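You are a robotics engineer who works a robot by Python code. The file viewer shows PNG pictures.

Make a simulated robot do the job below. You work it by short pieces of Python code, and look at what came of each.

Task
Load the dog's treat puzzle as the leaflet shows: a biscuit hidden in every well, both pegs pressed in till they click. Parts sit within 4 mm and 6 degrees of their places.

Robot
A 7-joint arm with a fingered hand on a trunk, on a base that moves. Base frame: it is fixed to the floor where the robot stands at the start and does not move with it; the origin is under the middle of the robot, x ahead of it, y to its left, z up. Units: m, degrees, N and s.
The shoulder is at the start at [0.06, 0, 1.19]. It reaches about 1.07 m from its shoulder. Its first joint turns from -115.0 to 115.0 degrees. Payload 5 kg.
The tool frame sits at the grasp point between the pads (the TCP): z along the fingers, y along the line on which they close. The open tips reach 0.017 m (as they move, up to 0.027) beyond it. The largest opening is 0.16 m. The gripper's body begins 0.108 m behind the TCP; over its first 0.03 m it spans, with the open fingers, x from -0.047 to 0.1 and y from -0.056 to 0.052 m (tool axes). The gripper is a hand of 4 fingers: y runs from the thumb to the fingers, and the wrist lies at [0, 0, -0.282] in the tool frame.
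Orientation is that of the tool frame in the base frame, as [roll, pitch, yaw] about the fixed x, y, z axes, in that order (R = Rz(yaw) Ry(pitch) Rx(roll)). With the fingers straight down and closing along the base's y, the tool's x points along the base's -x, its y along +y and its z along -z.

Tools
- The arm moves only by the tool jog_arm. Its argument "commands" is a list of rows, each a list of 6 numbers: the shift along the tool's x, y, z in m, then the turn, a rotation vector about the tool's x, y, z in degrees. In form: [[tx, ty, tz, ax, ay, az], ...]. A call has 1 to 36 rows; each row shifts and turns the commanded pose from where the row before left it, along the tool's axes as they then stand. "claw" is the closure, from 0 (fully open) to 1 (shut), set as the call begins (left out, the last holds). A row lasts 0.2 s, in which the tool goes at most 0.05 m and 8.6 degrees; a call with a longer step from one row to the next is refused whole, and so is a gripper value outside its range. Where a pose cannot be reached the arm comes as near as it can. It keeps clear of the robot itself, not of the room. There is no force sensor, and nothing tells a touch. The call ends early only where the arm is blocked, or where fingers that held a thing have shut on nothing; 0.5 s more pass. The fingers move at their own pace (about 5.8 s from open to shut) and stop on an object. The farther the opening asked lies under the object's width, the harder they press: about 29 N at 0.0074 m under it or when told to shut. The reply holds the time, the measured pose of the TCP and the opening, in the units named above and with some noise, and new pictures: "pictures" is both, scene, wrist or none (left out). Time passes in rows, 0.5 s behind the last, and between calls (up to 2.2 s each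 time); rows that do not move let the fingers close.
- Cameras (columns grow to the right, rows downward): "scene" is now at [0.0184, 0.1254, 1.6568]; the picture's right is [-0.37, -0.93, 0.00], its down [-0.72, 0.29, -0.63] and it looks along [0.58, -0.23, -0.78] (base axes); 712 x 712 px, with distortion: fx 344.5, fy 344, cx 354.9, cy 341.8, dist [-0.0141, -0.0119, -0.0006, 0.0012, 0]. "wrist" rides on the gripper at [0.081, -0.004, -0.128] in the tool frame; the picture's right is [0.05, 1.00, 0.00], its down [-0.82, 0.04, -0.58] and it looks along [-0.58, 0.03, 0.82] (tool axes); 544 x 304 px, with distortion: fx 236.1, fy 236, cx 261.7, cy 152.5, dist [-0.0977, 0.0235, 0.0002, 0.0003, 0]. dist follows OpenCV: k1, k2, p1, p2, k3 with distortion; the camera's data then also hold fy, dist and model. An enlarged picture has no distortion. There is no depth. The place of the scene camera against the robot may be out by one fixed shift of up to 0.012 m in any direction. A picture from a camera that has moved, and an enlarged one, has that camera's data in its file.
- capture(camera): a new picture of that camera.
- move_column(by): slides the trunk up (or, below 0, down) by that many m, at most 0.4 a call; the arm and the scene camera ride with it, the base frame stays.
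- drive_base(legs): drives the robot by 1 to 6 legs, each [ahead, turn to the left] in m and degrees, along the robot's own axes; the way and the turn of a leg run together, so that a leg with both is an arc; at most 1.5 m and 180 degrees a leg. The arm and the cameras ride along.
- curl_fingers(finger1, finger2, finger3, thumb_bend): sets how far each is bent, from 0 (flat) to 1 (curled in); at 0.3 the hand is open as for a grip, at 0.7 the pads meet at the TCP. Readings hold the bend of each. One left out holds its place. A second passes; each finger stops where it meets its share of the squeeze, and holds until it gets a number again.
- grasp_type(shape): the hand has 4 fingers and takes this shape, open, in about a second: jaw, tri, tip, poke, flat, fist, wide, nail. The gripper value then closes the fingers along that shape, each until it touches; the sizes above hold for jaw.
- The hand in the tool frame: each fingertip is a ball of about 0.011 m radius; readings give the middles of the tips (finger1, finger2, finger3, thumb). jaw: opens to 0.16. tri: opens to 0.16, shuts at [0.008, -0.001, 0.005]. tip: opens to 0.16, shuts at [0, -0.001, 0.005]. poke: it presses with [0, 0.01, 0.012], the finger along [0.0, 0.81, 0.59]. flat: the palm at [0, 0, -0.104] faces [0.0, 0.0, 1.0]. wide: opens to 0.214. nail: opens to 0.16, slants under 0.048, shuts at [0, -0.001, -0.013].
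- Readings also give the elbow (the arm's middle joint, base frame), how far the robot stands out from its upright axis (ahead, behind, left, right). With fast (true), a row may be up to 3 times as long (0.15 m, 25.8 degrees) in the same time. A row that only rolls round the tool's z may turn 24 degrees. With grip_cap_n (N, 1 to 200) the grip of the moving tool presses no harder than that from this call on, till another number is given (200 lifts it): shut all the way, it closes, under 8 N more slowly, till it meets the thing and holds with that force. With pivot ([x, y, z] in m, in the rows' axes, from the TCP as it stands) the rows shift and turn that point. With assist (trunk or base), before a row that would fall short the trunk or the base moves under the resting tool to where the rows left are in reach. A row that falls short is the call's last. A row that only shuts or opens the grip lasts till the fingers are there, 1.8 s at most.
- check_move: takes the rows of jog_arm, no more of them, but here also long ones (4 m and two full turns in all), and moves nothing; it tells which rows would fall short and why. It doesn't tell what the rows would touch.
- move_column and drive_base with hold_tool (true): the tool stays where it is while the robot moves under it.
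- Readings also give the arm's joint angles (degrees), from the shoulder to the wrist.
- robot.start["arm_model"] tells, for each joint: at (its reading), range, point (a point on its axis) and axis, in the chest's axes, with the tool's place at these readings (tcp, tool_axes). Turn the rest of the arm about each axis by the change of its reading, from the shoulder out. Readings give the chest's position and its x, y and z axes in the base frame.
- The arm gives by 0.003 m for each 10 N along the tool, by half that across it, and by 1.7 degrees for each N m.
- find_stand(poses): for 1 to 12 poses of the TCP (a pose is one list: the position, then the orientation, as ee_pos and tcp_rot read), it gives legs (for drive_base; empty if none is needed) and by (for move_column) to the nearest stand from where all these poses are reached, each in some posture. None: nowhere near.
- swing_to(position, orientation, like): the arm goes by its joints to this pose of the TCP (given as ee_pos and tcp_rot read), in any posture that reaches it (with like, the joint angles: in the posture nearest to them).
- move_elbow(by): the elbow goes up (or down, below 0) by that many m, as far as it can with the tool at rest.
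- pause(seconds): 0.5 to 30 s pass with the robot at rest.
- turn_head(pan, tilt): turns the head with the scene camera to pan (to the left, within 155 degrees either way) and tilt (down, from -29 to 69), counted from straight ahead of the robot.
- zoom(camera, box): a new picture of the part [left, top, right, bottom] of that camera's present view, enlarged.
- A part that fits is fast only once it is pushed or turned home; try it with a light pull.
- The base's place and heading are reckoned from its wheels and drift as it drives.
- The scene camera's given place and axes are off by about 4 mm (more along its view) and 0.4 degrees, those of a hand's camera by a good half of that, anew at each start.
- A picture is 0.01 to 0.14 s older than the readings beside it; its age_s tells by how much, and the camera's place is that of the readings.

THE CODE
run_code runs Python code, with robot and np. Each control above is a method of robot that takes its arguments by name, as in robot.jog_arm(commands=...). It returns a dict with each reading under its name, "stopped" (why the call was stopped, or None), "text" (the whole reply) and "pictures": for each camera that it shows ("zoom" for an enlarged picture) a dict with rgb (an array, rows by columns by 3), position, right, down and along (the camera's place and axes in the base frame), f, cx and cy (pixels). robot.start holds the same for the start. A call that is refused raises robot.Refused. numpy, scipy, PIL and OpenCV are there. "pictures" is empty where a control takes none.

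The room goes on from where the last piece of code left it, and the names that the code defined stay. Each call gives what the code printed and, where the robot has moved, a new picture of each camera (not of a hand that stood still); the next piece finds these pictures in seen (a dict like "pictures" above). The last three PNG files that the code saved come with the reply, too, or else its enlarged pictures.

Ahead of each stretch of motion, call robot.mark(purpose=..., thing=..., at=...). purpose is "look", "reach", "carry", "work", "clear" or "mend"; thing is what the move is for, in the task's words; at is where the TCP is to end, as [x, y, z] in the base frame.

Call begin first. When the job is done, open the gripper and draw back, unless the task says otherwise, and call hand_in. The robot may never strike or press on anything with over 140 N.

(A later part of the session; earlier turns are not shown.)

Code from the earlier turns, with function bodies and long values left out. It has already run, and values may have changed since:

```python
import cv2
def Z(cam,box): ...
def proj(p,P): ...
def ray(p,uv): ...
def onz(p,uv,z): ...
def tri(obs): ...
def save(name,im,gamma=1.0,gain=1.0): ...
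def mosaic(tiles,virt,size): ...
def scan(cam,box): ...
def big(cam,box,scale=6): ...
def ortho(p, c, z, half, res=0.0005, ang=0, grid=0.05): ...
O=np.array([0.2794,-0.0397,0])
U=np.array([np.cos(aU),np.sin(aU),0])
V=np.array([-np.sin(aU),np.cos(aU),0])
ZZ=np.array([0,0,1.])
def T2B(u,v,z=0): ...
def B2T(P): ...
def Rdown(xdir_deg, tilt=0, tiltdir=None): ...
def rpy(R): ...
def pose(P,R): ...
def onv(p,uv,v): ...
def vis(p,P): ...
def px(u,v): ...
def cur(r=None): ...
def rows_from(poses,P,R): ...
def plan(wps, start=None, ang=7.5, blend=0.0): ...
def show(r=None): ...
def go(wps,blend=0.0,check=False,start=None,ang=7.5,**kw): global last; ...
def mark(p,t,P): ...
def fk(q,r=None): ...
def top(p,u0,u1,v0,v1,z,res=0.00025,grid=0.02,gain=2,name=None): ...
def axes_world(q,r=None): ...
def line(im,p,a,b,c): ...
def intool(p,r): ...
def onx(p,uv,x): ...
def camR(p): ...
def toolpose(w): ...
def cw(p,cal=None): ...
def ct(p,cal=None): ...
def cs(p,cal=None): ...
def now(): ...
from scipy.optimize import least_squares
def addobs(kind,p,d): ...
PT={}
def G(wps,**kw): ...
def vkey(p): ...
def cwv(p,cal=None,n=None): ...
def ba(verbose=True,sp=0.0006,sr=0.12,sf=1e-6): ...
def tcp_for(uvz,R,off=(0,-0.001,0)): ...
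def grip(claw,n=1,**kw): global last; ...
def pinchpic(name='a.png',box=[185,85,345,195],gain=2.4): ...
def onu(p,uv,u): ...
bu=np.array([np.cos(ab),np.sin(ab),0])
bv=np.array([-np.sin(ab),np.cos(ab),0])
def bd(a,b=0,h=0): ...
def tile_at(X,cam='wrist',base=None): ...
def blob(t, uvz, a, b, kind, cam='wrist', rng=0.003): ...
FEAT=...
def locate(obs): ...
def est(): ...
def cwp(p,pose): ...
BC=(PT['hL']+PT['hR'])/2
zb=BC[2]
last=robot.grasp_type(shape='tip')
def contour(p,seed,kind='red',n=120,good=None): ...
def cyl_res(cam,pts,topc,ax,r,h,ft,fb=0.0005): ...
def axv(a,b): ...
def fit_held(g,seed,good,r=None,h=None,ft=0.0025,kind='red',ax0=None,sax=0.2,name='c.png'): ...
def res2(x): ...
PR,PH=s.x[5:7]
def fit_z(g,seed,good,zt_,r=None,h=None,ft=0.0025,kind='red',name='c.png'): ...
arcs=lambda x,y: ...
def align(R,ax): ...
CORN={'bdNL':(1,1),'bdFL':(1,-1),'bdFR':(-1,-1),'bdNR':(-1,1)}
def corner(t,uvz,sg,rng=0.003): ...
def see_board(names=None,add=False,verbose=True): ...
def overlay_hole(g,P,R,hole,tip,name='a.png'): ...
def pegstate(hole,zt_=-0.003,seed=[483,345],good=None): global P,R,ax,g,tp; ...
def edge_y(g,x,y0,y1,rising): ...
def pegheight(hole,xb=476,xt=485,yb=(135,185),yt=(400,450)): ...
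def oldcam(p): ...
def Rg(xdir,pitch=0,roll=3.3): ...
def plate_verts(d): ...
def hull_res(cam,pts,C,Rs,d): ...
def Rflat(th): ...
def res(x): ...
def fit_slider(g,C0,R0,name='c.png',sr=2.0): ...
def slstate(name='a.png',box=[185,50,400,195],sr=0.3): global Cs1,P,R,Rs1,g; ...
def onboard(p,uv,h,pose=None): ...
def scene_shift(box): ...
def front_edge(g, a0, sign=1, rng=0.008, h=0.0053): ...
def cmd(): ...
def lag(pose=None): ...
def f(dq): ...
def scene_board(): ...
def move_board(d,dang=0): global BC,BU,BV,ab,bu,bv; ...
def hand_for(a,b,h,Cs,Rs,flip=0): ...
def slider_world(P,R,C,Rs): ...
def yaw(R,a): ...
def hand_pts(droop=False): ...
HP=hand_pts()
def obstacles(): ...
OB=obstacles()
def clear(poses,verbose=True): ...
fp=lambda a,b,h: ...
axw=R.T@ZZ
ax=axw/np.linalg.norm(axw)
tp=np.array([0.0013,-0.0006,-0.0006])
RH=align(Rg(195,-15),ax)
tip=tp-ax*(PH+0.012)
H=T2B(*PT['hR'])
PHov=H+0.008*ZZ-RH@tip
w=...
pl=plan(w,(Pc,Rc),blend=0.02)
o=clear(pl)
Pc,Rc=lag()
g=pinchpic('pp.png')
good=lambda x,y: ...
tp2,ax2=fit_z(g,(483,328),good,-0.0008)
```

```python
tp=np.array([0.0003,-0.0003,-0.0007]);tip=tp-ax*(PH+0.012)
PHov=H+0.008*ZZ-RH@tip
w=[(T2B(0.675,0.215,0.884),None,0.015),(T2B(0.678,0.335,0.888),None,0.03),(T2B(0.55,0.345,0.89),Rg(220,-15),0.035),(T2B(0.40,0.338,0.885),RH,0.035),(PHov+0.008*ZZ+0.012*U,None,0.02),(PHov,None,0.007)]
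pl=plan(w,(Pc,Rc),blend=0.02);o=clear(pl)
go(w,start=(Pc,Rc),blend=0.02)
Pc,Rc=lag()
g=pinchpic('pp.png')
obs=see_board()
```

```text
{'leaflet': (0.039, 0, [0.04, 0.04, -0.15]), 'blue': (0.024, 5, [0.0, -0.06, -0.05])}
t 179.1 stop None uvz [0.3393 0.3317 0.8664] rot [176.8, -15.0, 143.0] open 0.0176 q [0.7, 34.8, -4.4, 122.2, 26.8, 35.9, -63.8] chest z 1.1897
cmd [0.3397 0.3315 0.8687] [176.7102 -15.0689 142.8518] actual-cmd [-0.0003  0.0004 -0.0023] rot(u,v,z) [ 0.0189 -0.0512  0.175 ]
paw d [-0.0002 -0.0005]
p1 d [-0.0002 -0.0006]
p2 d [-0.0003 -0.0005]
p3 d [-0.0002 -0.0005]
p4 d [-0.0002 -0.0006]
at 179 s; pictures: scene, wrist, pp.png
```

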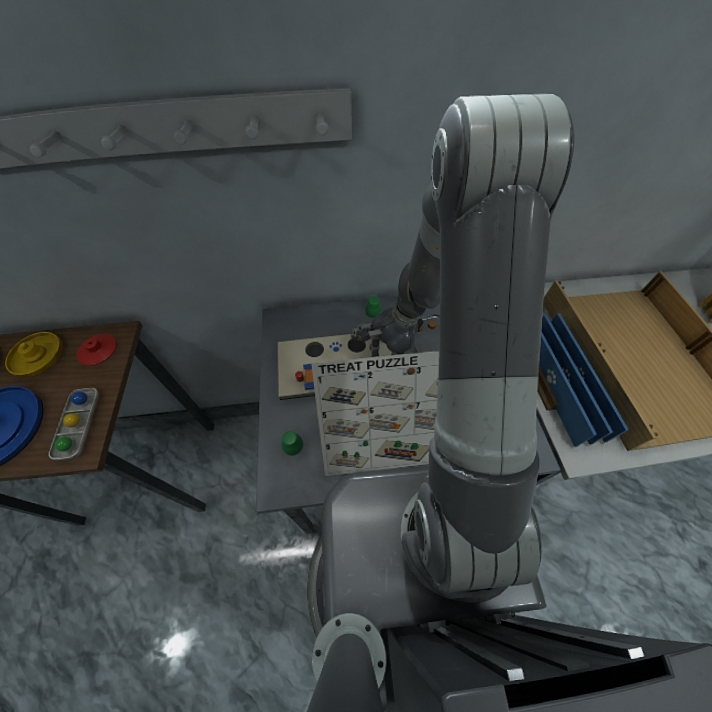

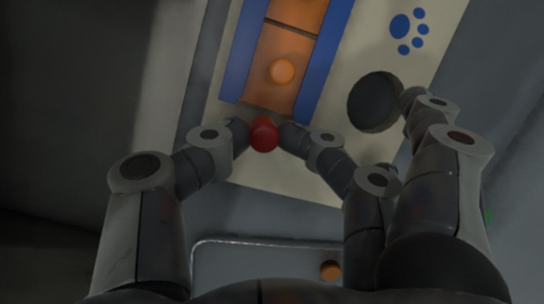

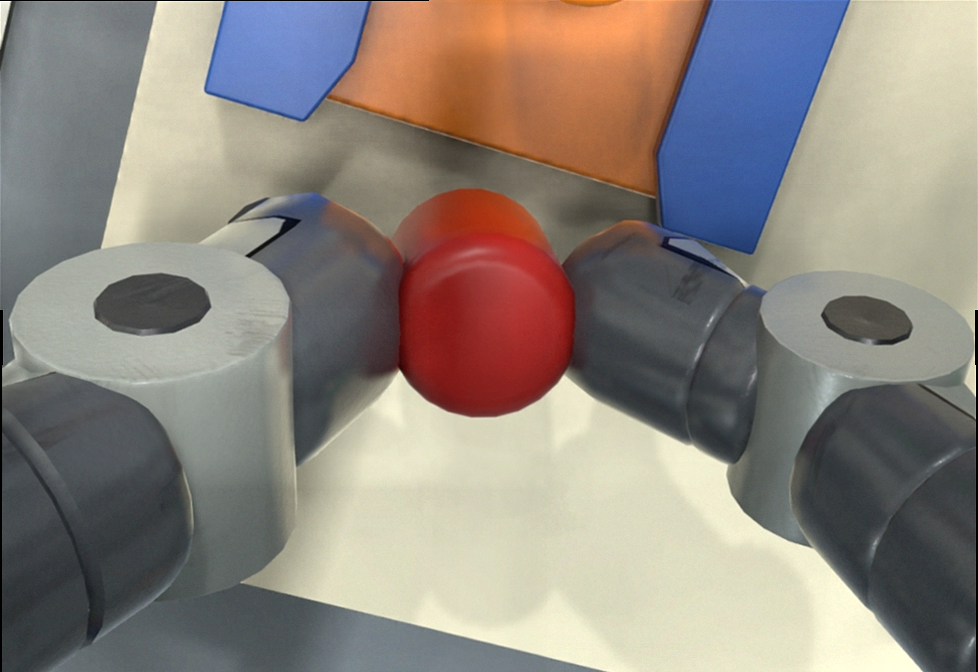

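```python
tp2,ax2=fit_z(g,(483,328),good,-0.0008,name=None)
print(tp2-ax2*(PH+0.012),tip)
P,R=locate(obs)
c=cwp(g,(P,R))
for k in PT:
    q=proj(c,T2B(*PT[k]))[0]
    if 0<q[0]<978 and 0<q[1]<672: print(k,PT[k],q)
print(list(PT),FEAT.keys(),CORN)
im=np.clip(g['rgb']*2.4,0,255).astype(np.uint8)
a=cv2.resize(im[50:150,180:380],None,fx=5,fy=5,interpolation=cv2.INTER_CUBIC);b=cv2.resize(im[170:270,620:820],None,fx=5,fy=5,interpolation=cv2.INTER_CUBIC)
save('a.png',np.vstack([a,b]))
```

```text
top in tool [0.0002 0.    ] axis [ 0.2372  0.0719 -0.9688] med res 0.34
[-0.0089 -0.0027  0.0363] [-0.0097 -0.0024  0.0363]
noise [0.0005 0.0001 0.0001] [-0.0012  0.0005 -0.0236] max res 0.36 sd [0.0003 0.0004 0.0006] TCP [0.3397 0.3326 0.8665]
hR [0.3395 0.3315 0.8232] [453.8153 237.2641]
bdNR [0.3986 0.2851 0.8233] [ 29.5054 536.1047]
rNR [0.3285 0.2947 0.8336] [199.453   91.3126]
rFR [0.3288 0.3683 0.8336] [748.4508 254.9288]
['bdFR', 'hL', 'leafTR', 'b1', 'b2', 'b3', 'b4', 'b5', 'b4n', 'hR', 'bdNL', 'bdFL', 'bdNR', 'paw', 'p1', 'p2', 'p3', 'p4', 'k1', 'k2', 'k3', 'k4', 'rNR', 'rFR', 'rNL', 'rFL'] dict_keys(['hL', 'hR', 'paw', 'p1', 'p2', 'p3', 'p4']) {'bdNL': (1, 1), 'bdFL': (1, -1), 'bdFR': (-1, -1), 'bdNR': (-1, 1)}
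at 179 s; pictures: a.png
```

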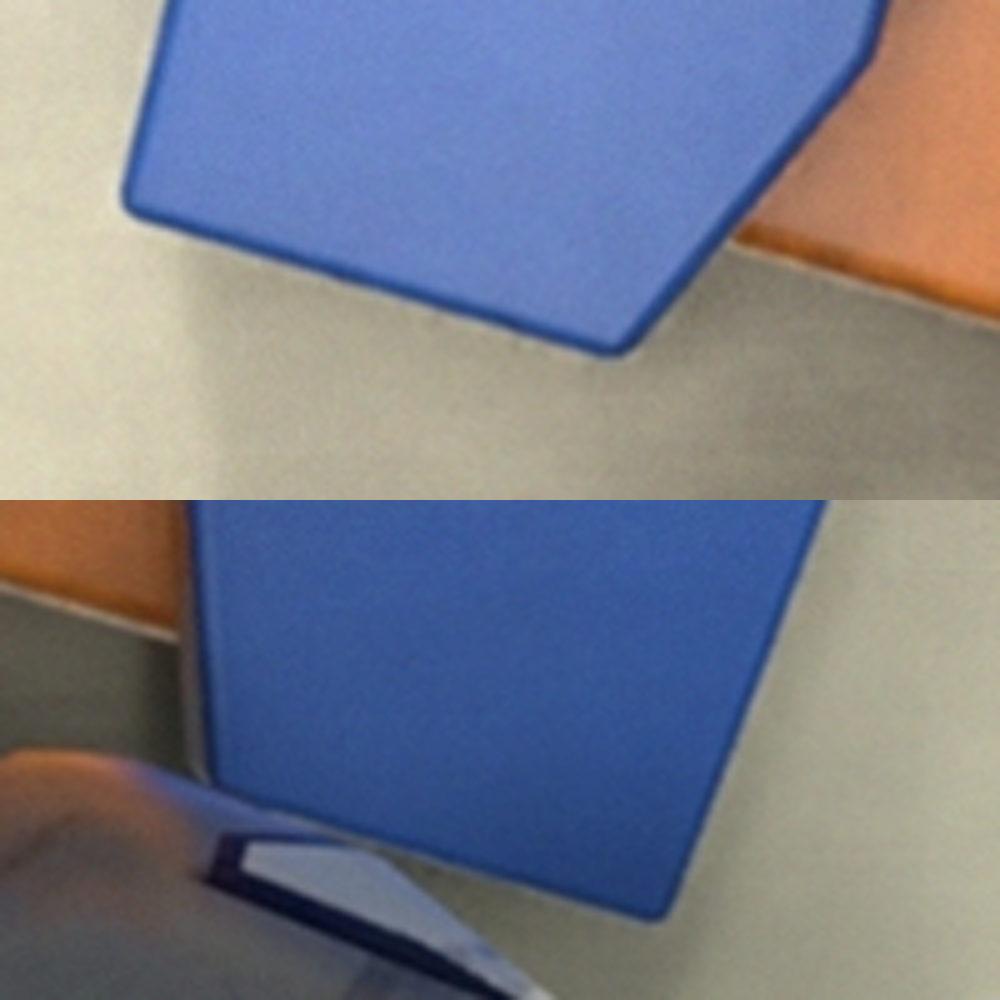

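```python
obs2=obs+[(g,'rNR',np.array([203.6,92.0])),(g,'rFR',np.array([753.0,254.6]))]*2
P,R=locate(obs2)
axm=(ax+ax2)/2;axm/=np.linalg.norm(axm);tp=np.array([0.0003,-0.0001,-0.0008]);tip=tp-axm*(PH+0.012)
print('tip-hole',B2T(P+R@tip)-PT['hR'],'axis',B2T(O+R@axm))
print(onboard(g,[203.6,92],0.0103),onboard(g,[753,254.6],0.0103),onboard(g,[490,148],0.004))
d=PT['hR']-BC;print(d@bu,d@bv)
for k in ('rNR','rFR'): d=PT[k]-BC;print(d@bu,d@bv)
```

```text
noise [ 0.0001 -0.0004  0.0004] [ 0.11   -0.0044 -0.1078] max res 1.08 sd [0.0001 0.0001 0.0002] TCP [0.3398 0.332  0.8667]
tip-hole [-0.0001  0.0001  0.006 ] axis [0.0103 0.0073 0.9999]
[[ 0.0953 -0.037 ]] [[0.0953 0.0368]] [[0.0927 0.    ]]
0.10612403542736216 -7.24872998626343e-05
0.0953 -0.036900000000000016
0.0953 0.03669999999999999
at 179 s; pictures: none, as the robot has not moved
```

```python
Phov=Pc.copy();Rhov=Rc.copy()
go([(Pc-0.015*ZZ,None,0.003)],start=(Pc,Rc))
Pc,Rc=lag()
g=pinchpic('pp.png')
obs=see_board(verbose=False);P,R=locate(obs)
tp2,ax2=fit_z(g,(483,328),good,-0.0008,name=None)
pegheight('hR',xb=470,xt=485,yb=(165,215),yt=(395,445))
```

```text
t 180.4 stop None uvz [0.3413 0.3311 0.8561] rot [176.7, -15.1, 143.0] open 0.0175 q [1.8, 36.4, -3.5, 122.1, 28.1, 34.3, -64.8] chest z 1.1897
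cmd [0.3399 0.3313 0.8536] [176.7422 -15.0631 142.7897] actual-cmd [0.0015 0.0003 0.0018] rot(u,v,z) [0.0318 0.0263 0.193 ]
noise [-0.0003  0.0006  0.0004] [ 0.0158  0.0064 -0.0097] max res 0.37 sd [0.0003 0.0004 0.0006] TCP [0.341  0.3323 0.8551]
top in tool [0.     0.0003] axis [ 0.216   0.1045 -0.9708] med res 0.56
px, height of head bottom / top [np.float64(185.5), np.float64(0.0127), np.float64(416.0), np.float64(0.0381)]
at 180 s; pictures: scene, wrist, pp.png
```

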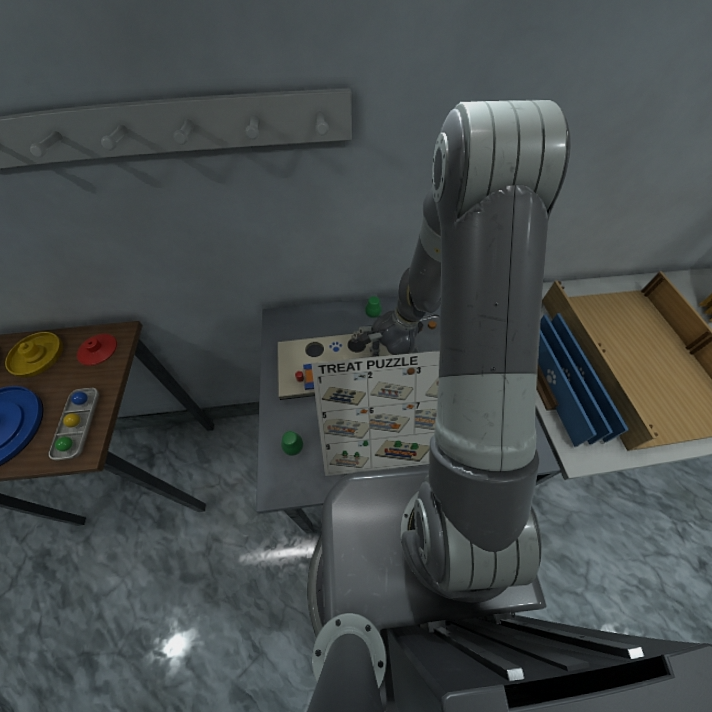

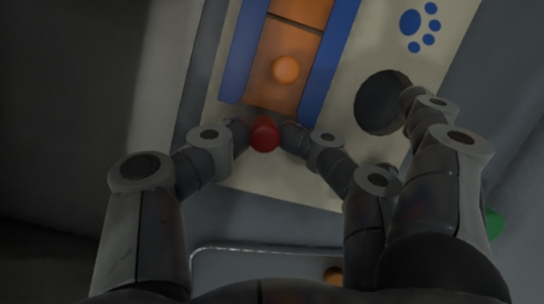

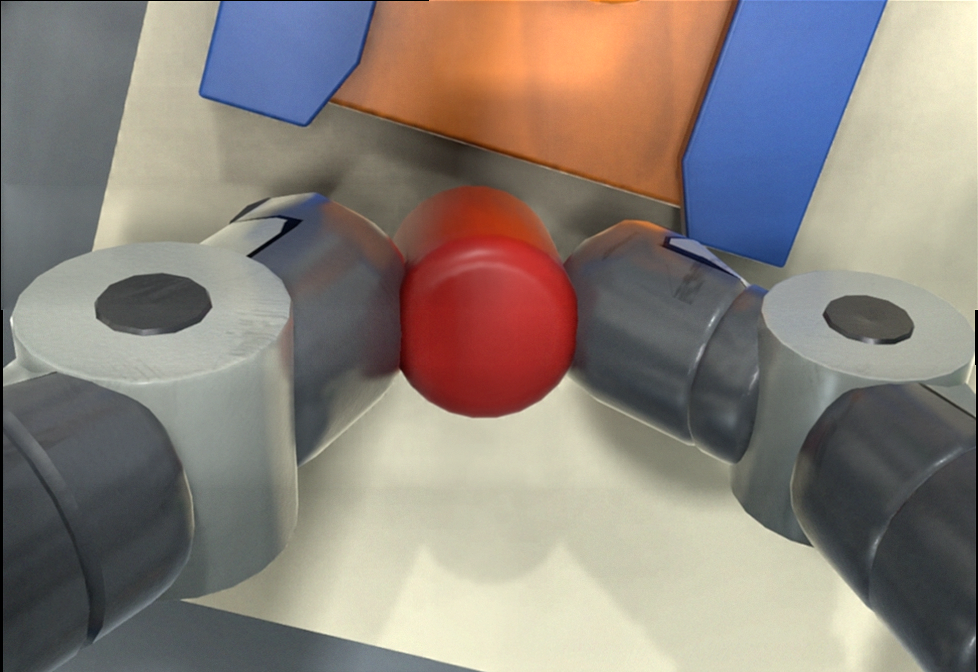

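```python
def railcorners(g,P,R,show=True):
    # subpixel rail corners from two edge lines each
    c=cwp(g,(P,R));im=cv2.GaussianBlur(g['rgb'].astype(np.float32),(0,0),0.7)+1
    f=im[...,2]/im.sum(2);out=[];vis=np.clip(g['rgb']*2.4,0,255).astype(np.uint8).copy()
    for k,sg in (('rNR',-1),('rFR',1)):
        L=[]
        for A,B in ((bd(0.0953,sg*0.035,0.0103),bd(0.0953,sg*0.031,0.0103)),(bd(0.093,sg*0.0368,0.0103),bd(0.087,sg*0.0368,0.0103))):
            a=proj(c,T2B(*A))[0];b=proj(c,T2B(*B))[0];t=(b-a)/np.linalg.norm(b-a);n=np.array([-t[1],t[0]]);offs=[]
            for s in np.linspace(0,1,12):
                q=a+(b-a)*s;ss=np.arange(-14,14.01,0.25);X=(q+ss[:,None]*n).astype(np.float32)[None]
                pr=cv2.remap(im[...,0],X[...,0],X[...,1],cv2.INTER_LINEAR)[0];d=np.abs(np.convolve(np.gradient(pr),np.ones(5),'same'));offs.append(ss[d.argmax()])
            L.append((n,n@a+np.median(offs)))
        q=np.linalg.solve([L[0][0],L[1][0]],[L[0][1],L[1][1]]);out.append((g,k,q))
        if show: print(k,q)
    return out
rc=railcorners(g,P,R);P,R=locate(obs+rc*2)
print('top',B2T(P+R@tp2)-PT['hR'],'head bottom',B2T(P+R@(tp2-ax2*PH))-PT['hR'],'tip',B2T(P+R@(tp2-ax2*(PH+0.012)))-PT['hR'])
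pegheight('hR',xb=470,xt=485,yb=(165,215),yt=(395,445))
print('slider edge',onboard(g,[500,154],0.004))
c=ct(g)
for px in ((665,238),(692,238),(747,285),(300,222),(230,222)):
    D=ray(c,px)[0];X=c['position']+D*(0.009-c['position'][0])/D[0]
    for xx in (0.009,-0.009):
        X[0]=xx;d=B2T(P+R@X)-BC;print(px,X,round(d@bu,4),round(d@bv,4),round((P+R@X)[2]-zb,4))
```

```text
rNR [197.0601  95.5094]
rFR [783.0844 267.8949]
noise [-0.0007  0.0003  0.0003] [ 0.1888 -0.0014 -0.121 ] max res 1.51 sd [0.0001 0.0001 0.0002] TCP [0.3411 0.3318 0.855 ]
top [0.0017 0.0006 0.0326] head bottom [ 0.0008 -0.0009  0.0063] tip [ 0.0004 -0.0015 -0.0057]
px, height of head bottom / top [np.float64(185.5), np.float64(0.0114), np.float64(416.0), np.float64(0.0371)]
slider edge [[ 0.0927 -0.0003]]
(665, 238) [0.009  0.0191 0.0065] 0.0928 0.0163 0.029
(665, 238) [-0.009   0.0191  0.0065] 0.1096 0.0209 0.0243
(692, 238) [0.009  0.0221 0.0067] 0.092 0.0192 0.0289
(692, 238) [-0.009   0.0221  0.0067] 0.1088 0.0238 0.0242
(747, 285) [ 0.009   0.0265 -0.0031] 0.0935 0.0236 0.0387
(747, 285) [-0.009   0.0265 -0.0031] 0.1103 0.0282 0.034
(300, 222) [ 0.009  -0.0206  0.0066] 0.1027 -0.022 0.0266
(300, 222) [-0.009  -0.0206  0.0066] 0.1195 -0.0174 0.0219
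(230, 222) [ 0.009  -0.0281  0.0059] 0.1048 -0.0292 0.0268
(230, 222) [-0.009  -0.0281  0.0059] 0.1215 -0.0246 0.0221
at 180 s; pictures: none, as the robot has not moved
```

```python
mark('work','second peg',T2B(0.3395,0.3315,0.8488))
go([(Pc-0.001*ZZ-0.0012*U,None,0.002),(Pc-0.003*ZZ-0.0014*U,None,0.0015)],start=(Pc,Rc))
Pc,Rc=lag()
def pegstate():
    global g,obs,P,R,tp2,ax2
    g=pinchpic('pp.png')
    obs=see_board(verbose=False);P,R=locate(obs);rc=railcorners(g,P,R);P,R=locate(obs+rc*2)
    tp2,ax2=fit_z(g,(483,328),good,-0.0008,name=None)
    print('top',B2T(P+R@tp2)-PT['hR'],'head bottom',B2T(P+R@(tp2-ax2*PH))-PT['hR'])
    pegheight('hR',xb=470,xt=485,yb=(165,215),yt=(395,445))
pegstate()
```

```text
t 181.1 stop None uvz [0.3397 0.3314 0.8521] rot [176.7, -15.0, 143.0] open 0.0175 q [1.7, 36.7, -3.3, 122.0, 28.4, 33.9, -64.6] chest z 1.1897
cmd [0.3385 0.3313 0.8505] [176.7395 -15.0584 142.8334] actual-cmd [0.0007 0.     0.0016] rot(u,v,z) [ 0.113  -0.0426  0.1262]
noise [ 0.0011 -0.0001  0.0001] [ 0.0009 -0.0023 -0.0384] max res 0.22 sd [0.0003 0.0004 0.0006] TCP [0.3395 0.3321 0.8524]
rNR [192.4035 109.5186]
rFR [785.2604 282.9035]
noise [ 0.0009 -0.0005  0.0002] [ 0.148   0.0001 -0.0649] max res 1.3 sd [0.0001 0.0001 0.0002] TCP [0.3397 0.3317 0.8524]
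top in tool [0.0002 0.0004] axis [ 0.2532  0.1184 -0.9602] med res 0.64
top [0.0001 0.0006 0.03  ] head bottom [ 0.0004 -0.001   0.0037]
px, height of head bottom / top [np.float64(190.4), np.float64(0.0061), np.float64(416.1), np.float64(0.0316)]
at 181 s; pictures: scene, wrist, pp.png
```

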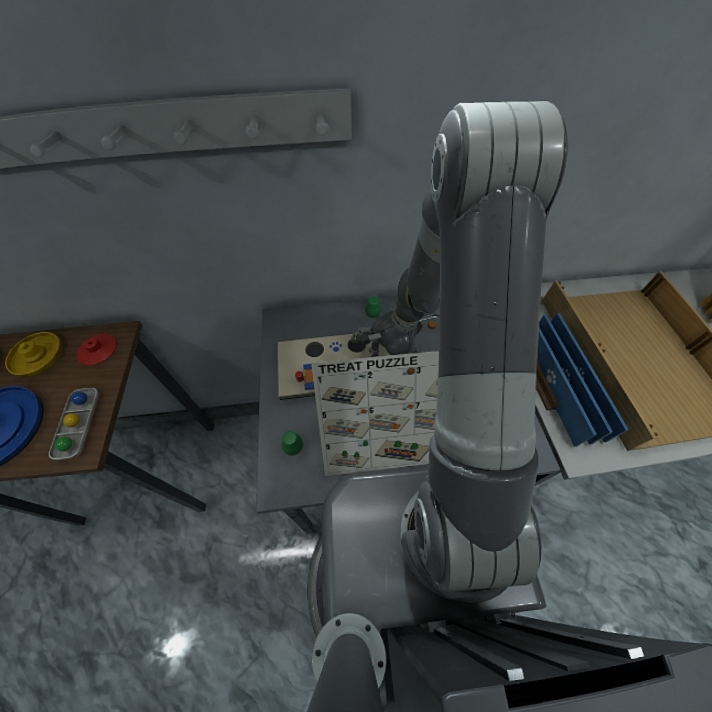

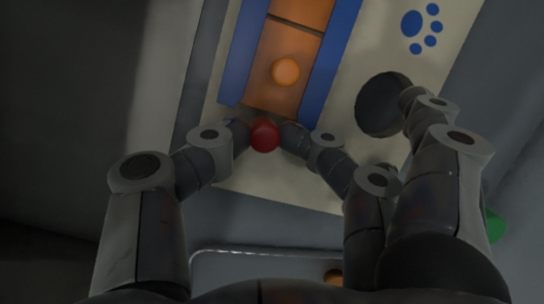

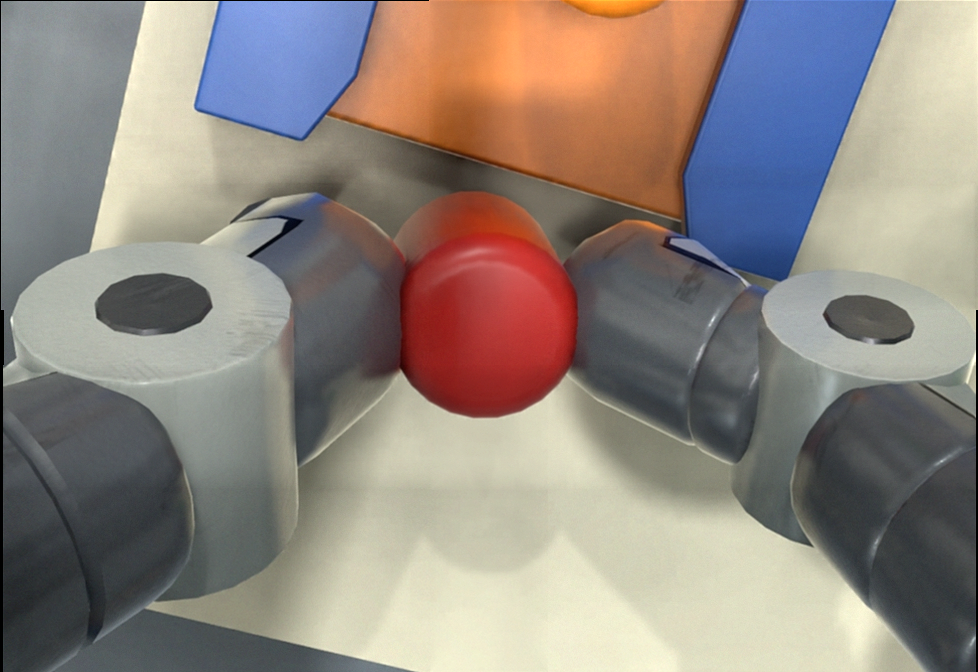

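```python
go([(Pc-0.007*ZZ-0.0004*U,None,0.0018)],start=(Pc,Rc))
Pc,Rc=lag()
pegstate()
```

```text
t 182.2 stop None uvz [0.34   0.3317 0.8456] rot [176.7, -15.0, 143.0] open 0.0182 q [2.1, 37.6, -2.9, 121.8, 28.9, 33.1, -64.9] chest z 1.1902
cmd [0.3383 0.3313 0.8436] [176.7295 -15.0841 142.8608] actual-cmd [0.0016 0.0002 0.0025] rot(u,v,z) [ 0.0586 -0.0532  0.1072]
noise [ 0.0005  0.0005 -0.0001] [-0.0087  0.0018 -0.0255] max res 0.42 sd [0.0003 0.0004 0.0006] TCP [0.3398 0.3319 0.8465]
rNR [185.3942 117.8216]
rFR [800.1726 296.4669]
noise [ 0.0004  0.0005 -0.0006] [ 0.1641 -0.0021 -0.0803] max res 1.46 sd [0.0001 0.0001 0.0002] TCP [0.3397 0.3317 0.846 ]
top in tool [0.0004 0.0002] axis [ 0.3374  0.0488 -0.9401] med res 0.36
top [0.     0.0003 0.0237] head bottom [ 0.002   0.0011 -0.0026]
px, height of head bottom / top [np.float64(195.6), np.float64(0.0026), np.float64(418.5), np.float64(0.026)]
at 182 s; pictures: scene, wrist, pp.png
```

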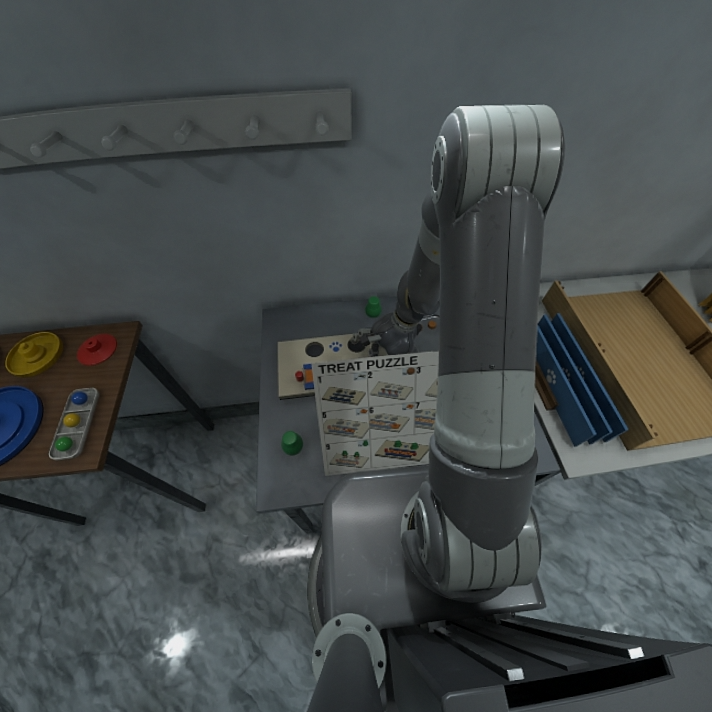

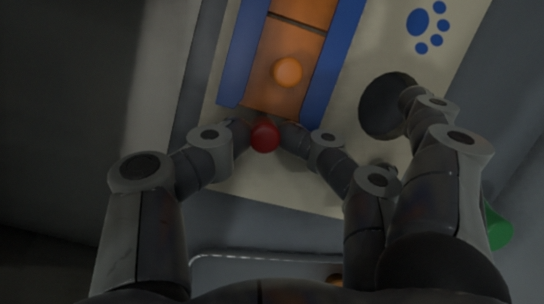

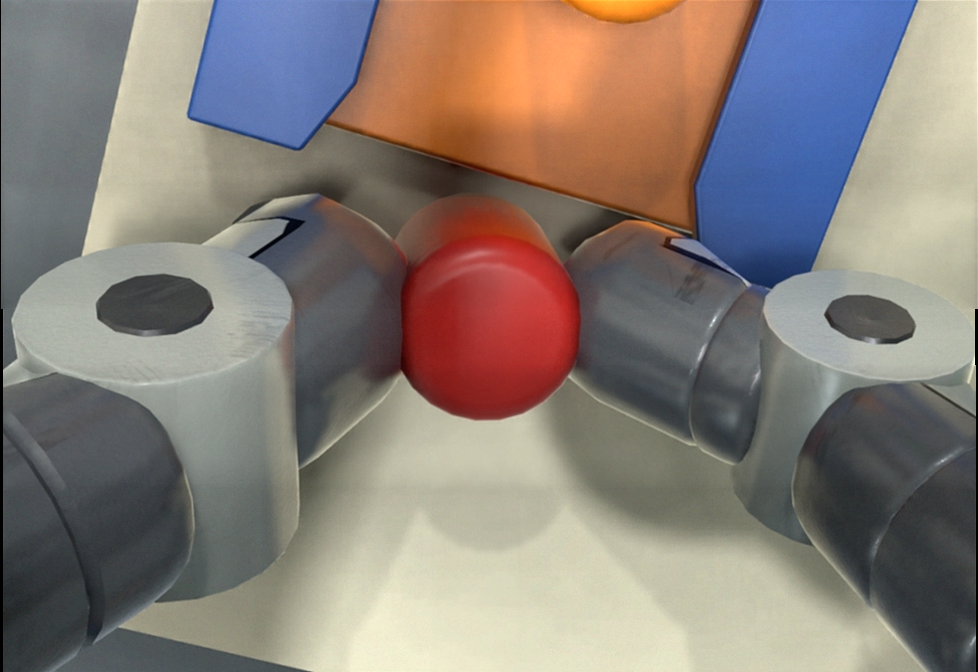

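```python
go([(Pc-0.005*ZZ,None,0.0017)],start=(Pc,Rc))
Pc,Rc=lag()
pegstate()
```

```text
t 183.0 stop None uvz [0.3407 0.3313 0.8454] rot [176.6, -15.1, 143.0] open 0.0191 q [2.3, 37.9, -2.7, 121.6, 29.1, 32.9, -65.1] chest z 1.1893
cmd [0.338  0.3307 0.8384] [176.7153 -15.1052 142.8026] actual-cmd [0.0023 0.0011 0.0066] rot(u,v,z) [0.15   0.0187 0.143 ]
noise [-0.0001  0.      0.0003] [ 0.0094  0.0049 -0.0081] max res 0.3 sd [0.0003 0.0004 0.0006] TCP [0.3398 0.3324 0.845 ]
rNR [183.4365 116.8293]
rFR [801.9257 296.6061]
noise [-0.0004 -0.0004  0.0004] [ 0.1892  0.0039 -0.0481] max res 1.52 sd [0.0001 0.0001 0.0002] TCP [0.34   0.3318 0.845 ]
top in tool [-0.0001 -0.    ] axis [ 0.3197  0.0486 -0.9463] med res 0.46
top [0.0008 0.0004 0.0225] head bottom [ 0.0023  0.0011 -0.0038]
px, height of head bottom / top [np.float64(195.9), np.float64(0.0031), np.float64(421.3), np.float64(0.0265)]
at 183 s; pictures: scene, wrist, pp.png
```

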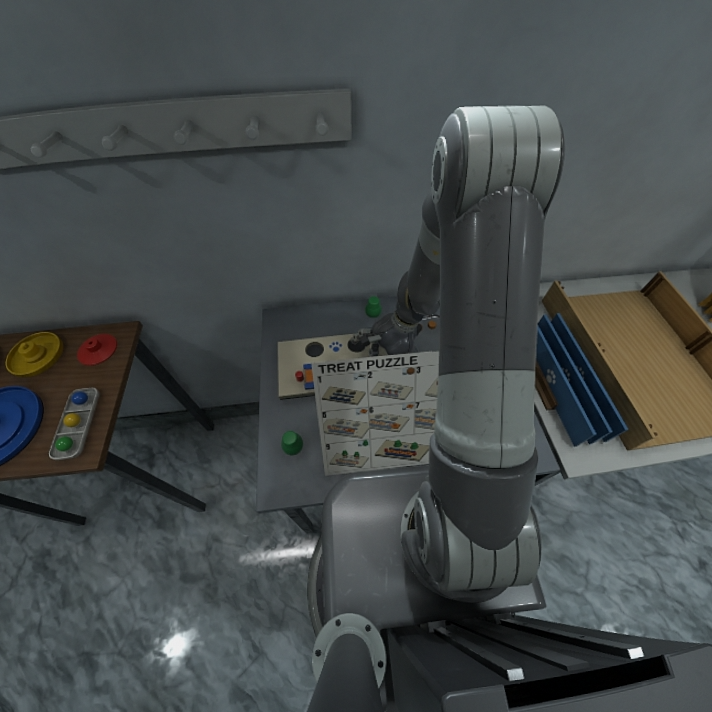

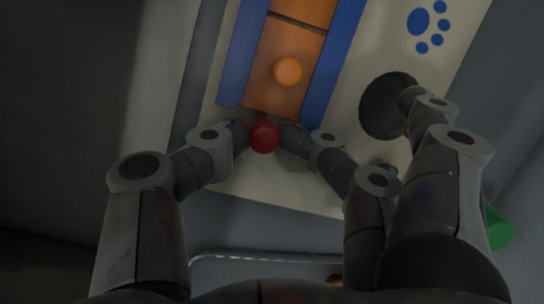

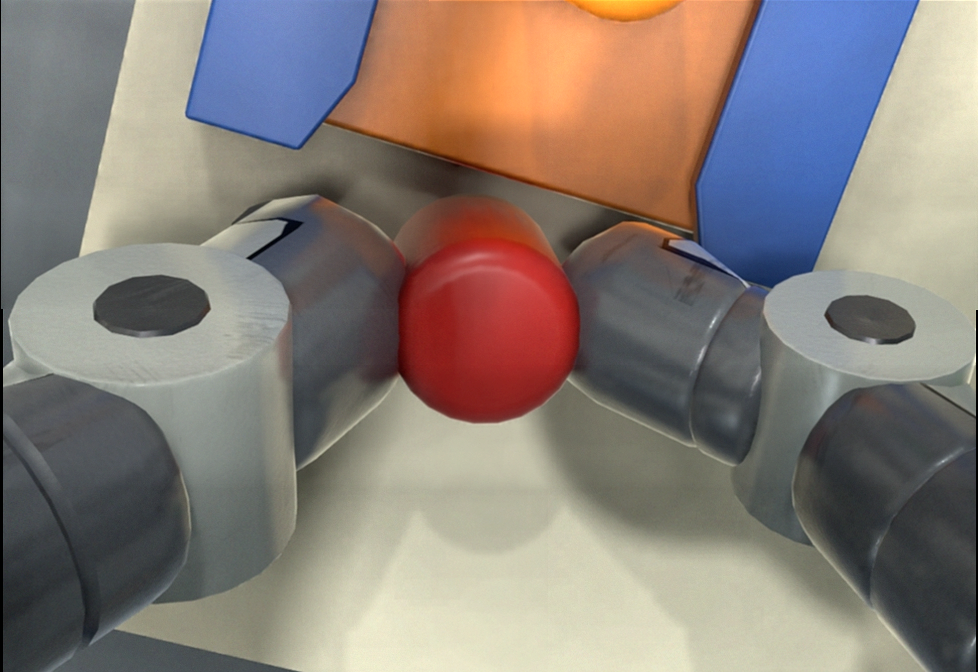

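```python
go([(Pc-0.003*ZZ+0.0006*U+0.0005*V,None,0.0015)],start=(Pc,Rc))
Pc,Rc=lag()
pegstate();print(last['fingertips'])
```

```text
t 183.9 stop None uvz [0.3407 0.3313 0.8449] rot [176.4, -15.1, 143.1] open 0.0198 q [2.4, 38.0, -2.7, 121.6, 29.2, 32.9, -65.2] chest z 1.1892
cmd [0.3386 0.3315 0.8353] [176.682  -15.0877 142.8183] actual-cmd [0.0017 0.0003 0.0093] rot(u,v,z) [0.22   0.0716 0.1546]
noise [-0.0001  0.      0.0003] [ 0.0082  0.0051 -0.0091] max res 0.32 sd [0.0003 0.0004 0.0006] TCP [0.3398 0.3324 0.8444]
rNR [182.6759 117.8916]
rFR [802.9569 297.8092]
noise [-0.0004 -0.0004  0.0003] [ 0.1758  0.0025 -0.0525] max res 1.42 sd [0.0001 0.0001 0.0002] TCP [0.34   0.3319 0.8445]
top in tool [-0.0005  0.    ] axis [ 0.3145  0.0514 -0.9479] med res 0.5
top [0.0011 0.0005 0.0219] head bottom [ 0.0025  0.0012 -0.0044]
px, height of head bottom / top [np.float64(197.4), np.float64(0.0033), np.float64(424.0), np.float64(0.0267)]
[[0.0302, 0.0949, 0.0053], [-0.0004, 0.0166, 0.0041], [-0.0298, 0.0943, 0.0038], [-0.0001, -0.0195, 0.0016]]
at 184 s; pictures: scene, wrist, pp.png
```

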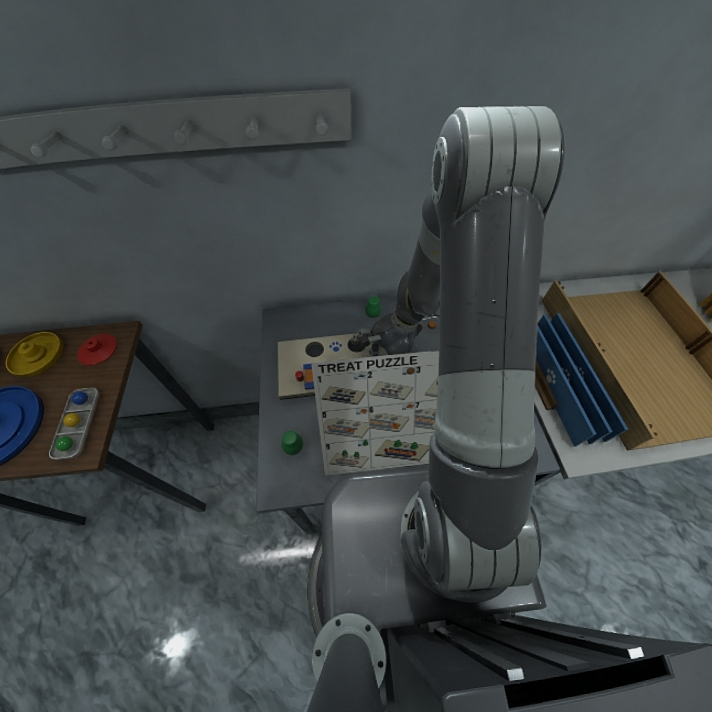

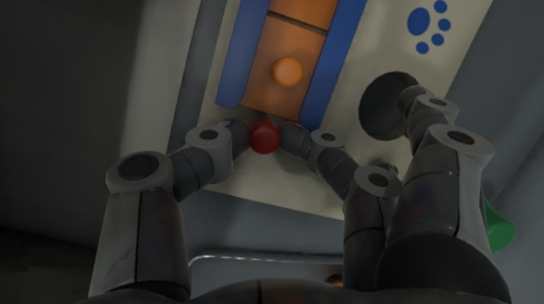

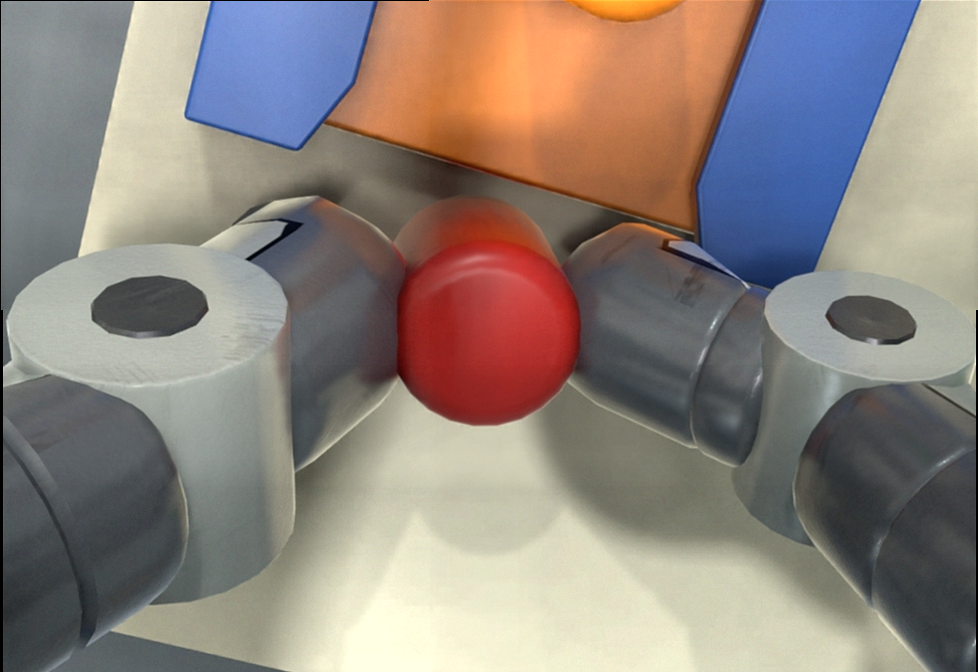

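```python
g_seat=(g,P.copy(),R.copy())
go([(Pc+0.0105*ZZ+0.001*U,None,0.0035)],start=(Pc,Rc))
Pc,Rc=lag()
pegstate();g_seat2=(g,P.copy(),R.copy())
grip(1.0,grip_cap_n=2)
Pc,Rc=cmd()
go([(Pc+0.006*ZZ,None,0.002)],start=(Pc,Rc))
Pc,Rc=lag()
pegstate()
```

```text
t 184.8 stop None uvz [0.3399 0.3327 0.8458] rot [176.7, -15.1, 143.0] open 0.0192 q [2.2, 37.6, -2.8, 121.7, 28.7, 33.2, -64.9] chest z 1.189
cmd [0.3394 0.3316 0.846 ] [176.7407 -15.0682 142.7999] actual-cmd [0.0006 0.001  0.0003] rot(u,v,z) [0.0293 0.0374 0.1773]
noise [-0.0001 -0.     -0.0004] [-0.0152  0.004  -0.0115] max res 0.3 sd [0.0003 0.0004 0.0006] TCP [0.3401 0.3323 0.8463]
rNR [182.758  113.7647]
rFR [798.4798 293.5374]
noise [-0.0002 -0.0002 -0.0008] [ 0.1618 -0.     -0.0687] max res 1.49 sd [0.0001 0.0001 0.0002] TCP [0.3401 0.3321 0.8459]
top in tool [ 0.0004 -0.0005] axis [ 0.3474  0.025  -0.9374] med res 0.55
top [0.0005 0.0001 0.0236] head bottom [ 0.0026  0.0015 -0.0026]
px, height of head bottom / top [np.float64(193.9), np.float64(0.0038), np.float64(418.4), np.float64(0.0273)]
t 185.5 stop None uvz [0.3401 0.3325 0.8463] rot [176.7, -15.1, 143.0] open 0.0183 q [2.2, 37.6, -2.9, 121.7, 28.7, 33.3, -64.9] chest z 1.1893
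[0.0002, 0.0185, 0.0062] [-0.0001, -0.021, 0.0032] [0.28, 0.66, 0.27, 0.65]
t 186.6 stop None uvz [0.3394 0.3326 0.8509] rot [176.8, -15.0, 142.9] open 0.017 q [1.9, 37.0, -3.2, 121.7, 28.1, 33.9, -64.4] chest z 1.1892
cmd [0.3397 0.3317 0.852 ] [176.7034 -15.0845 142.8808] actual-cmd [-0.0004  0.0005 -0.0009] rot(u,v,z) [-0.0579 -0.1236  0.0417]
noise [ 0.0013  0.     -0.0001] [-0.005  -0.0021 -0.0446] max res 0.29 sd [0.0003 0.0004 0.0006] TCP [0.34   0.3329 0.8513]
rNR [181.5254 106.6498]
rFR [782.2376 282.4783]
noise [ 0.0012 -0.0001 -0.0007] [ 0.1962  0.0022 -0.0754] max res 1.69 sd [0.0001 0.0001 0.0002] TCP [0.34   0.3328 0.8507]
top in tool [ 0.0026 -0.0014] axis [ 0.3558  0.0642 -0.9324] med res 0.51
top [-0.0013 -0.0006  0.0289] head bottom [ 0.0013 -0.0002  0.0027]
px, height of head bottom / top [np.float64(185.0), np.float64(0.0046), np.float64(401.6), np.float64(0.0277)]
at 187 s; pictures: scene, wrist, pp.png
```

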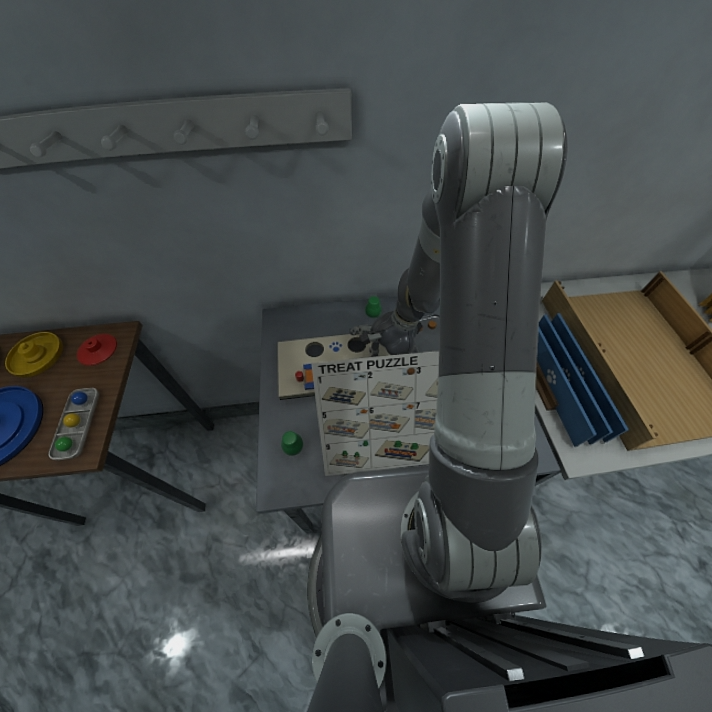

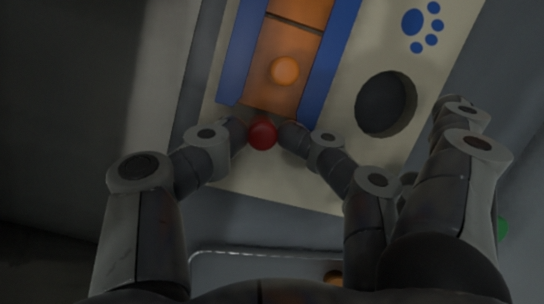

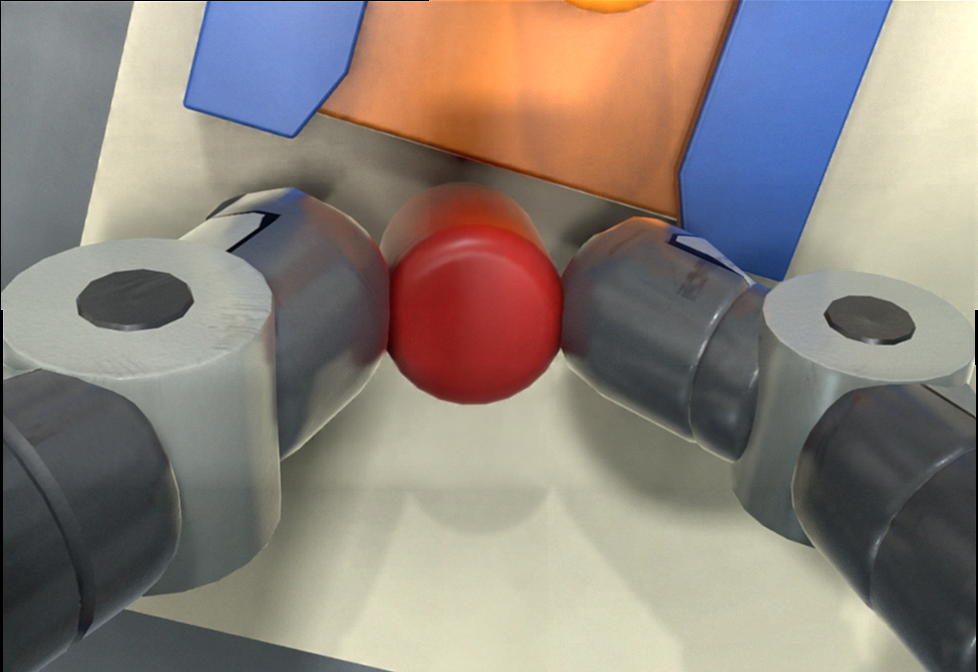

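```python
mark('clear','second peg',Pc+0.02*ZZ)
go([(Pc+0.0001*ZZ,None,0.002),(Pc+0.0002*ZZ,None,0.002),(Pc+0.004*ZZ,None,0.002),(Pc+0.02*ZZ,None,0.006)],start=(Pc,Rc),claw=0.8,grip_cap_n=15)
Pc,Rc=lag()
g=pinchpic('pp.png')
obs=see_board(verbose=False);P,R=locate(obs);rc=railcorners(g,P,R);P,R=locate(obs+rc*2)
gR1=(g,P.copy(),R.copy())
```

```text
t 189.3 stop None uvz [0.3399 0.3312 0.8707] rot [176.8, -15.0, 142.9] open 0.0297 q [1.0, 34.2, -4.2, 122.3, 26.0, 36.3, -63.2] chest z 1.1893
cmd [0.3394 0.3315 0.8719] [176.7857 -15.0818 142.8199] actual-cmd [ 0.0001 -0.0004 -0.0008] rot(u,v,z) [ 0.0326 -0.038   0.1446]
noise [ 0.0016  0.0001 -0.    ] [-0.0058 -0.0083 -0.0557] max res 0.42 sd [0.0003 0.0004 0.0007] TCP [0.3401 0.3324 0.8715]
rNR [206.5459  86.191 ]
rFR [747.5803 240.2596]
noise [ 0.0013 -0.0002 -0.0003] [ 0.1768 -0.0363 -0.1614] max res 3.31 sd [0.0001 0.0001 0.0002] TCP [0.3402 0.332  0.8712]
at 189 s; pictures: scene, wrist, pp.png
```

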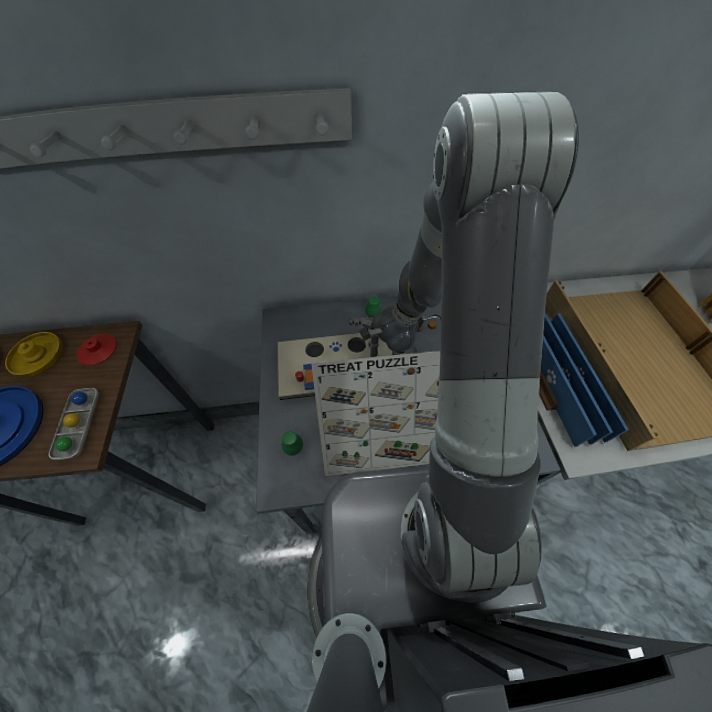

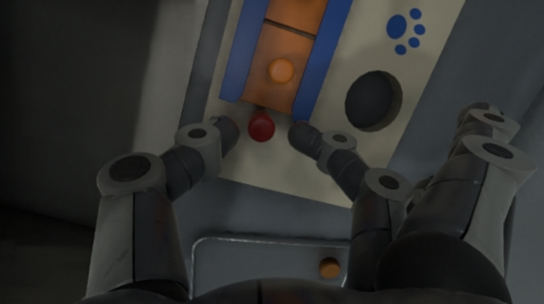

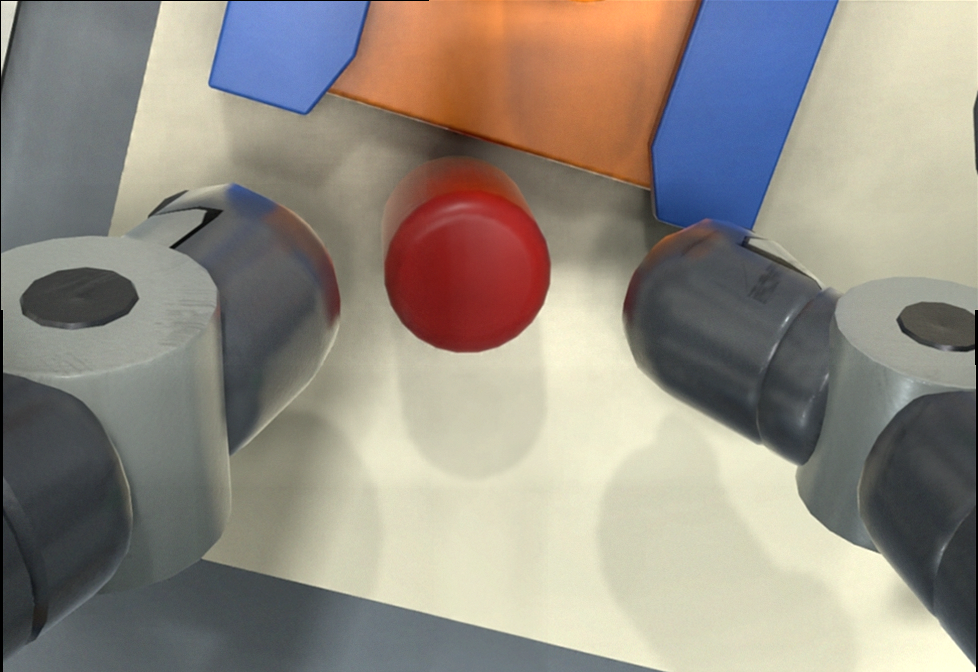

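```python
P,R=locate(obs+rc[:1]*2);gR1=(g,P.copy(),R.copy())
cam=cwp(g,(P,R));c=contour(g,(468,270),'red',200,lambda x,y:y>270 or (x>520 and y>225))
f=lambda x:cyl_res(cam,c,T2B(*x),ZZ,PR,PH,0.0025)*1e4
s=least_squares(f,PT['hR']+[0,0,0.026],x_scale=0.001);print(s.x-PT['hR'],np.abs(s.fun).mean())
d=PT['hL']-BC;print(d@bu,d@bv)
pegheight('hR',xb=456,xt=468,yb=(145,175),yt=(330,380))
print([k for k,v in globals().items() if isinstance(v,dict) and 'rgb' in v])
```

```text
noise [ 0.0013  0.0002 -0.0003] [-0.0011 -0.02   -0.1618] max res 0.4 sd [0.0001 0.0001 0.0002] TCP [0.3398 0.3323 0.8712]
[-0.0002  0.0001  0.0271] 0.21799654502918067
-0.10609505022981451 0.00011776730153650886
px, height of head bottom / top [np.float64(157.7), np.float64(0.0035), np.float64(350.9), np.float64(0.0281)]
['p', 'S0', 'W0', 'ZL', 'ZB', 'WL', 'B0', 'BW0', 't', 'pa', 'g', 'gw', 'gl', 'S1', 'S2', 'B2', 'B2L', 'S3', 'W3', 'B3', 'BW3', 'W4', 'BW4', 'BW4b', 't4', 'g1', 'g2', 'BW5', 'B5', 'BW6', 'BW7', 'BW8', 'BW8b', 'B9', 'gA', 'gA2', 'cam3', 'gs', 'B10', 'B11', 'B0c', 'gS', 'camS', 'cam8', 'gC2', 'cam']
at 189 s; pictures: none, as the robot has not moved
```

```python
from scipy.spatial import cKDTree
def cup_pts(u,v,z0=0.80):
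    pts=[]
    for h,r in ((0,0.027),(0.01,0.027),(0.02,0.026),(0.03,0.024),(0.04,0.02),(0.05,0.019),(0.06,0.018),(0.06,0.009),(0.06,0.0)):
        for a in np.linspace(0,6.283,24): pts.append([u+r*np.cos(a),v+r*np.sin(a),z0+h])
    return cKDTree(np.array(pts))
OB['cup2']=cup_pts(0.36,0.555);OB['cup1']=cup_pts(0.09,0.15)
print(HP.shape,HP.min(0),HP.max(0))
RB=Rdown(146,6,146+90)
print(B2T(O+RB[:,1]),B2T(O+RB[:,2]))
Pb=tcp_for([PT['b1'][0],PT['b1'][1],0.829],RB,(0,-0.002,0))
w=[(T2B(0.375,0.345,0.885),Rdown(185,8,10),0.025),(T2B(0.47,0.42,0.875),RB,0.03),(Pb+0.018*ZZ,None,0.025),(Pb,None,0.009)]
pl=plan(w,(Pc,Rc),blend=0.025);print(len(pl));print(clear(pl,False))
go(w,start=(Pc,Rc),blend=0.025,check=True)
gt=big('wrist',[270,230,380,304]);save('a.png',gt['rgb'],gain=2.4)
```

```text
(73, 4) [-0.05  -0.06  -0.282  0.014] [0.084 0.124 0.005 0.068]
[0.5561 0.8245 0.1045] [ 0.0585  0.0867 -0.9945]
13
{'leaflet': (0.059, 0, [0.04, -0.04, -0.15]), 'props': (0.111, 0, [0.0, -0.04, -0.02]), 'blue': (0.219, 8, [-0.03, 0.12, -0.02]), 'wall': (0.019, 11, [0.03, 0.12, -0.02]), 'cup2': (0.051, 3, [0.03, 0.12, -0.02]), 'cup1': (0.279, 0, [0.0, -0.04, -0.02])}
13 every row is in reach
fingertips at the last pose, as now bent (base frame): [[1.071, -0.102, 0.857], [0.979, -0.139, 0.825], [1.074, -0.162, 0.855], [0.924, -0.142, 0.821]]
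at 189 s; pictures: scene, wrist, a.png
```

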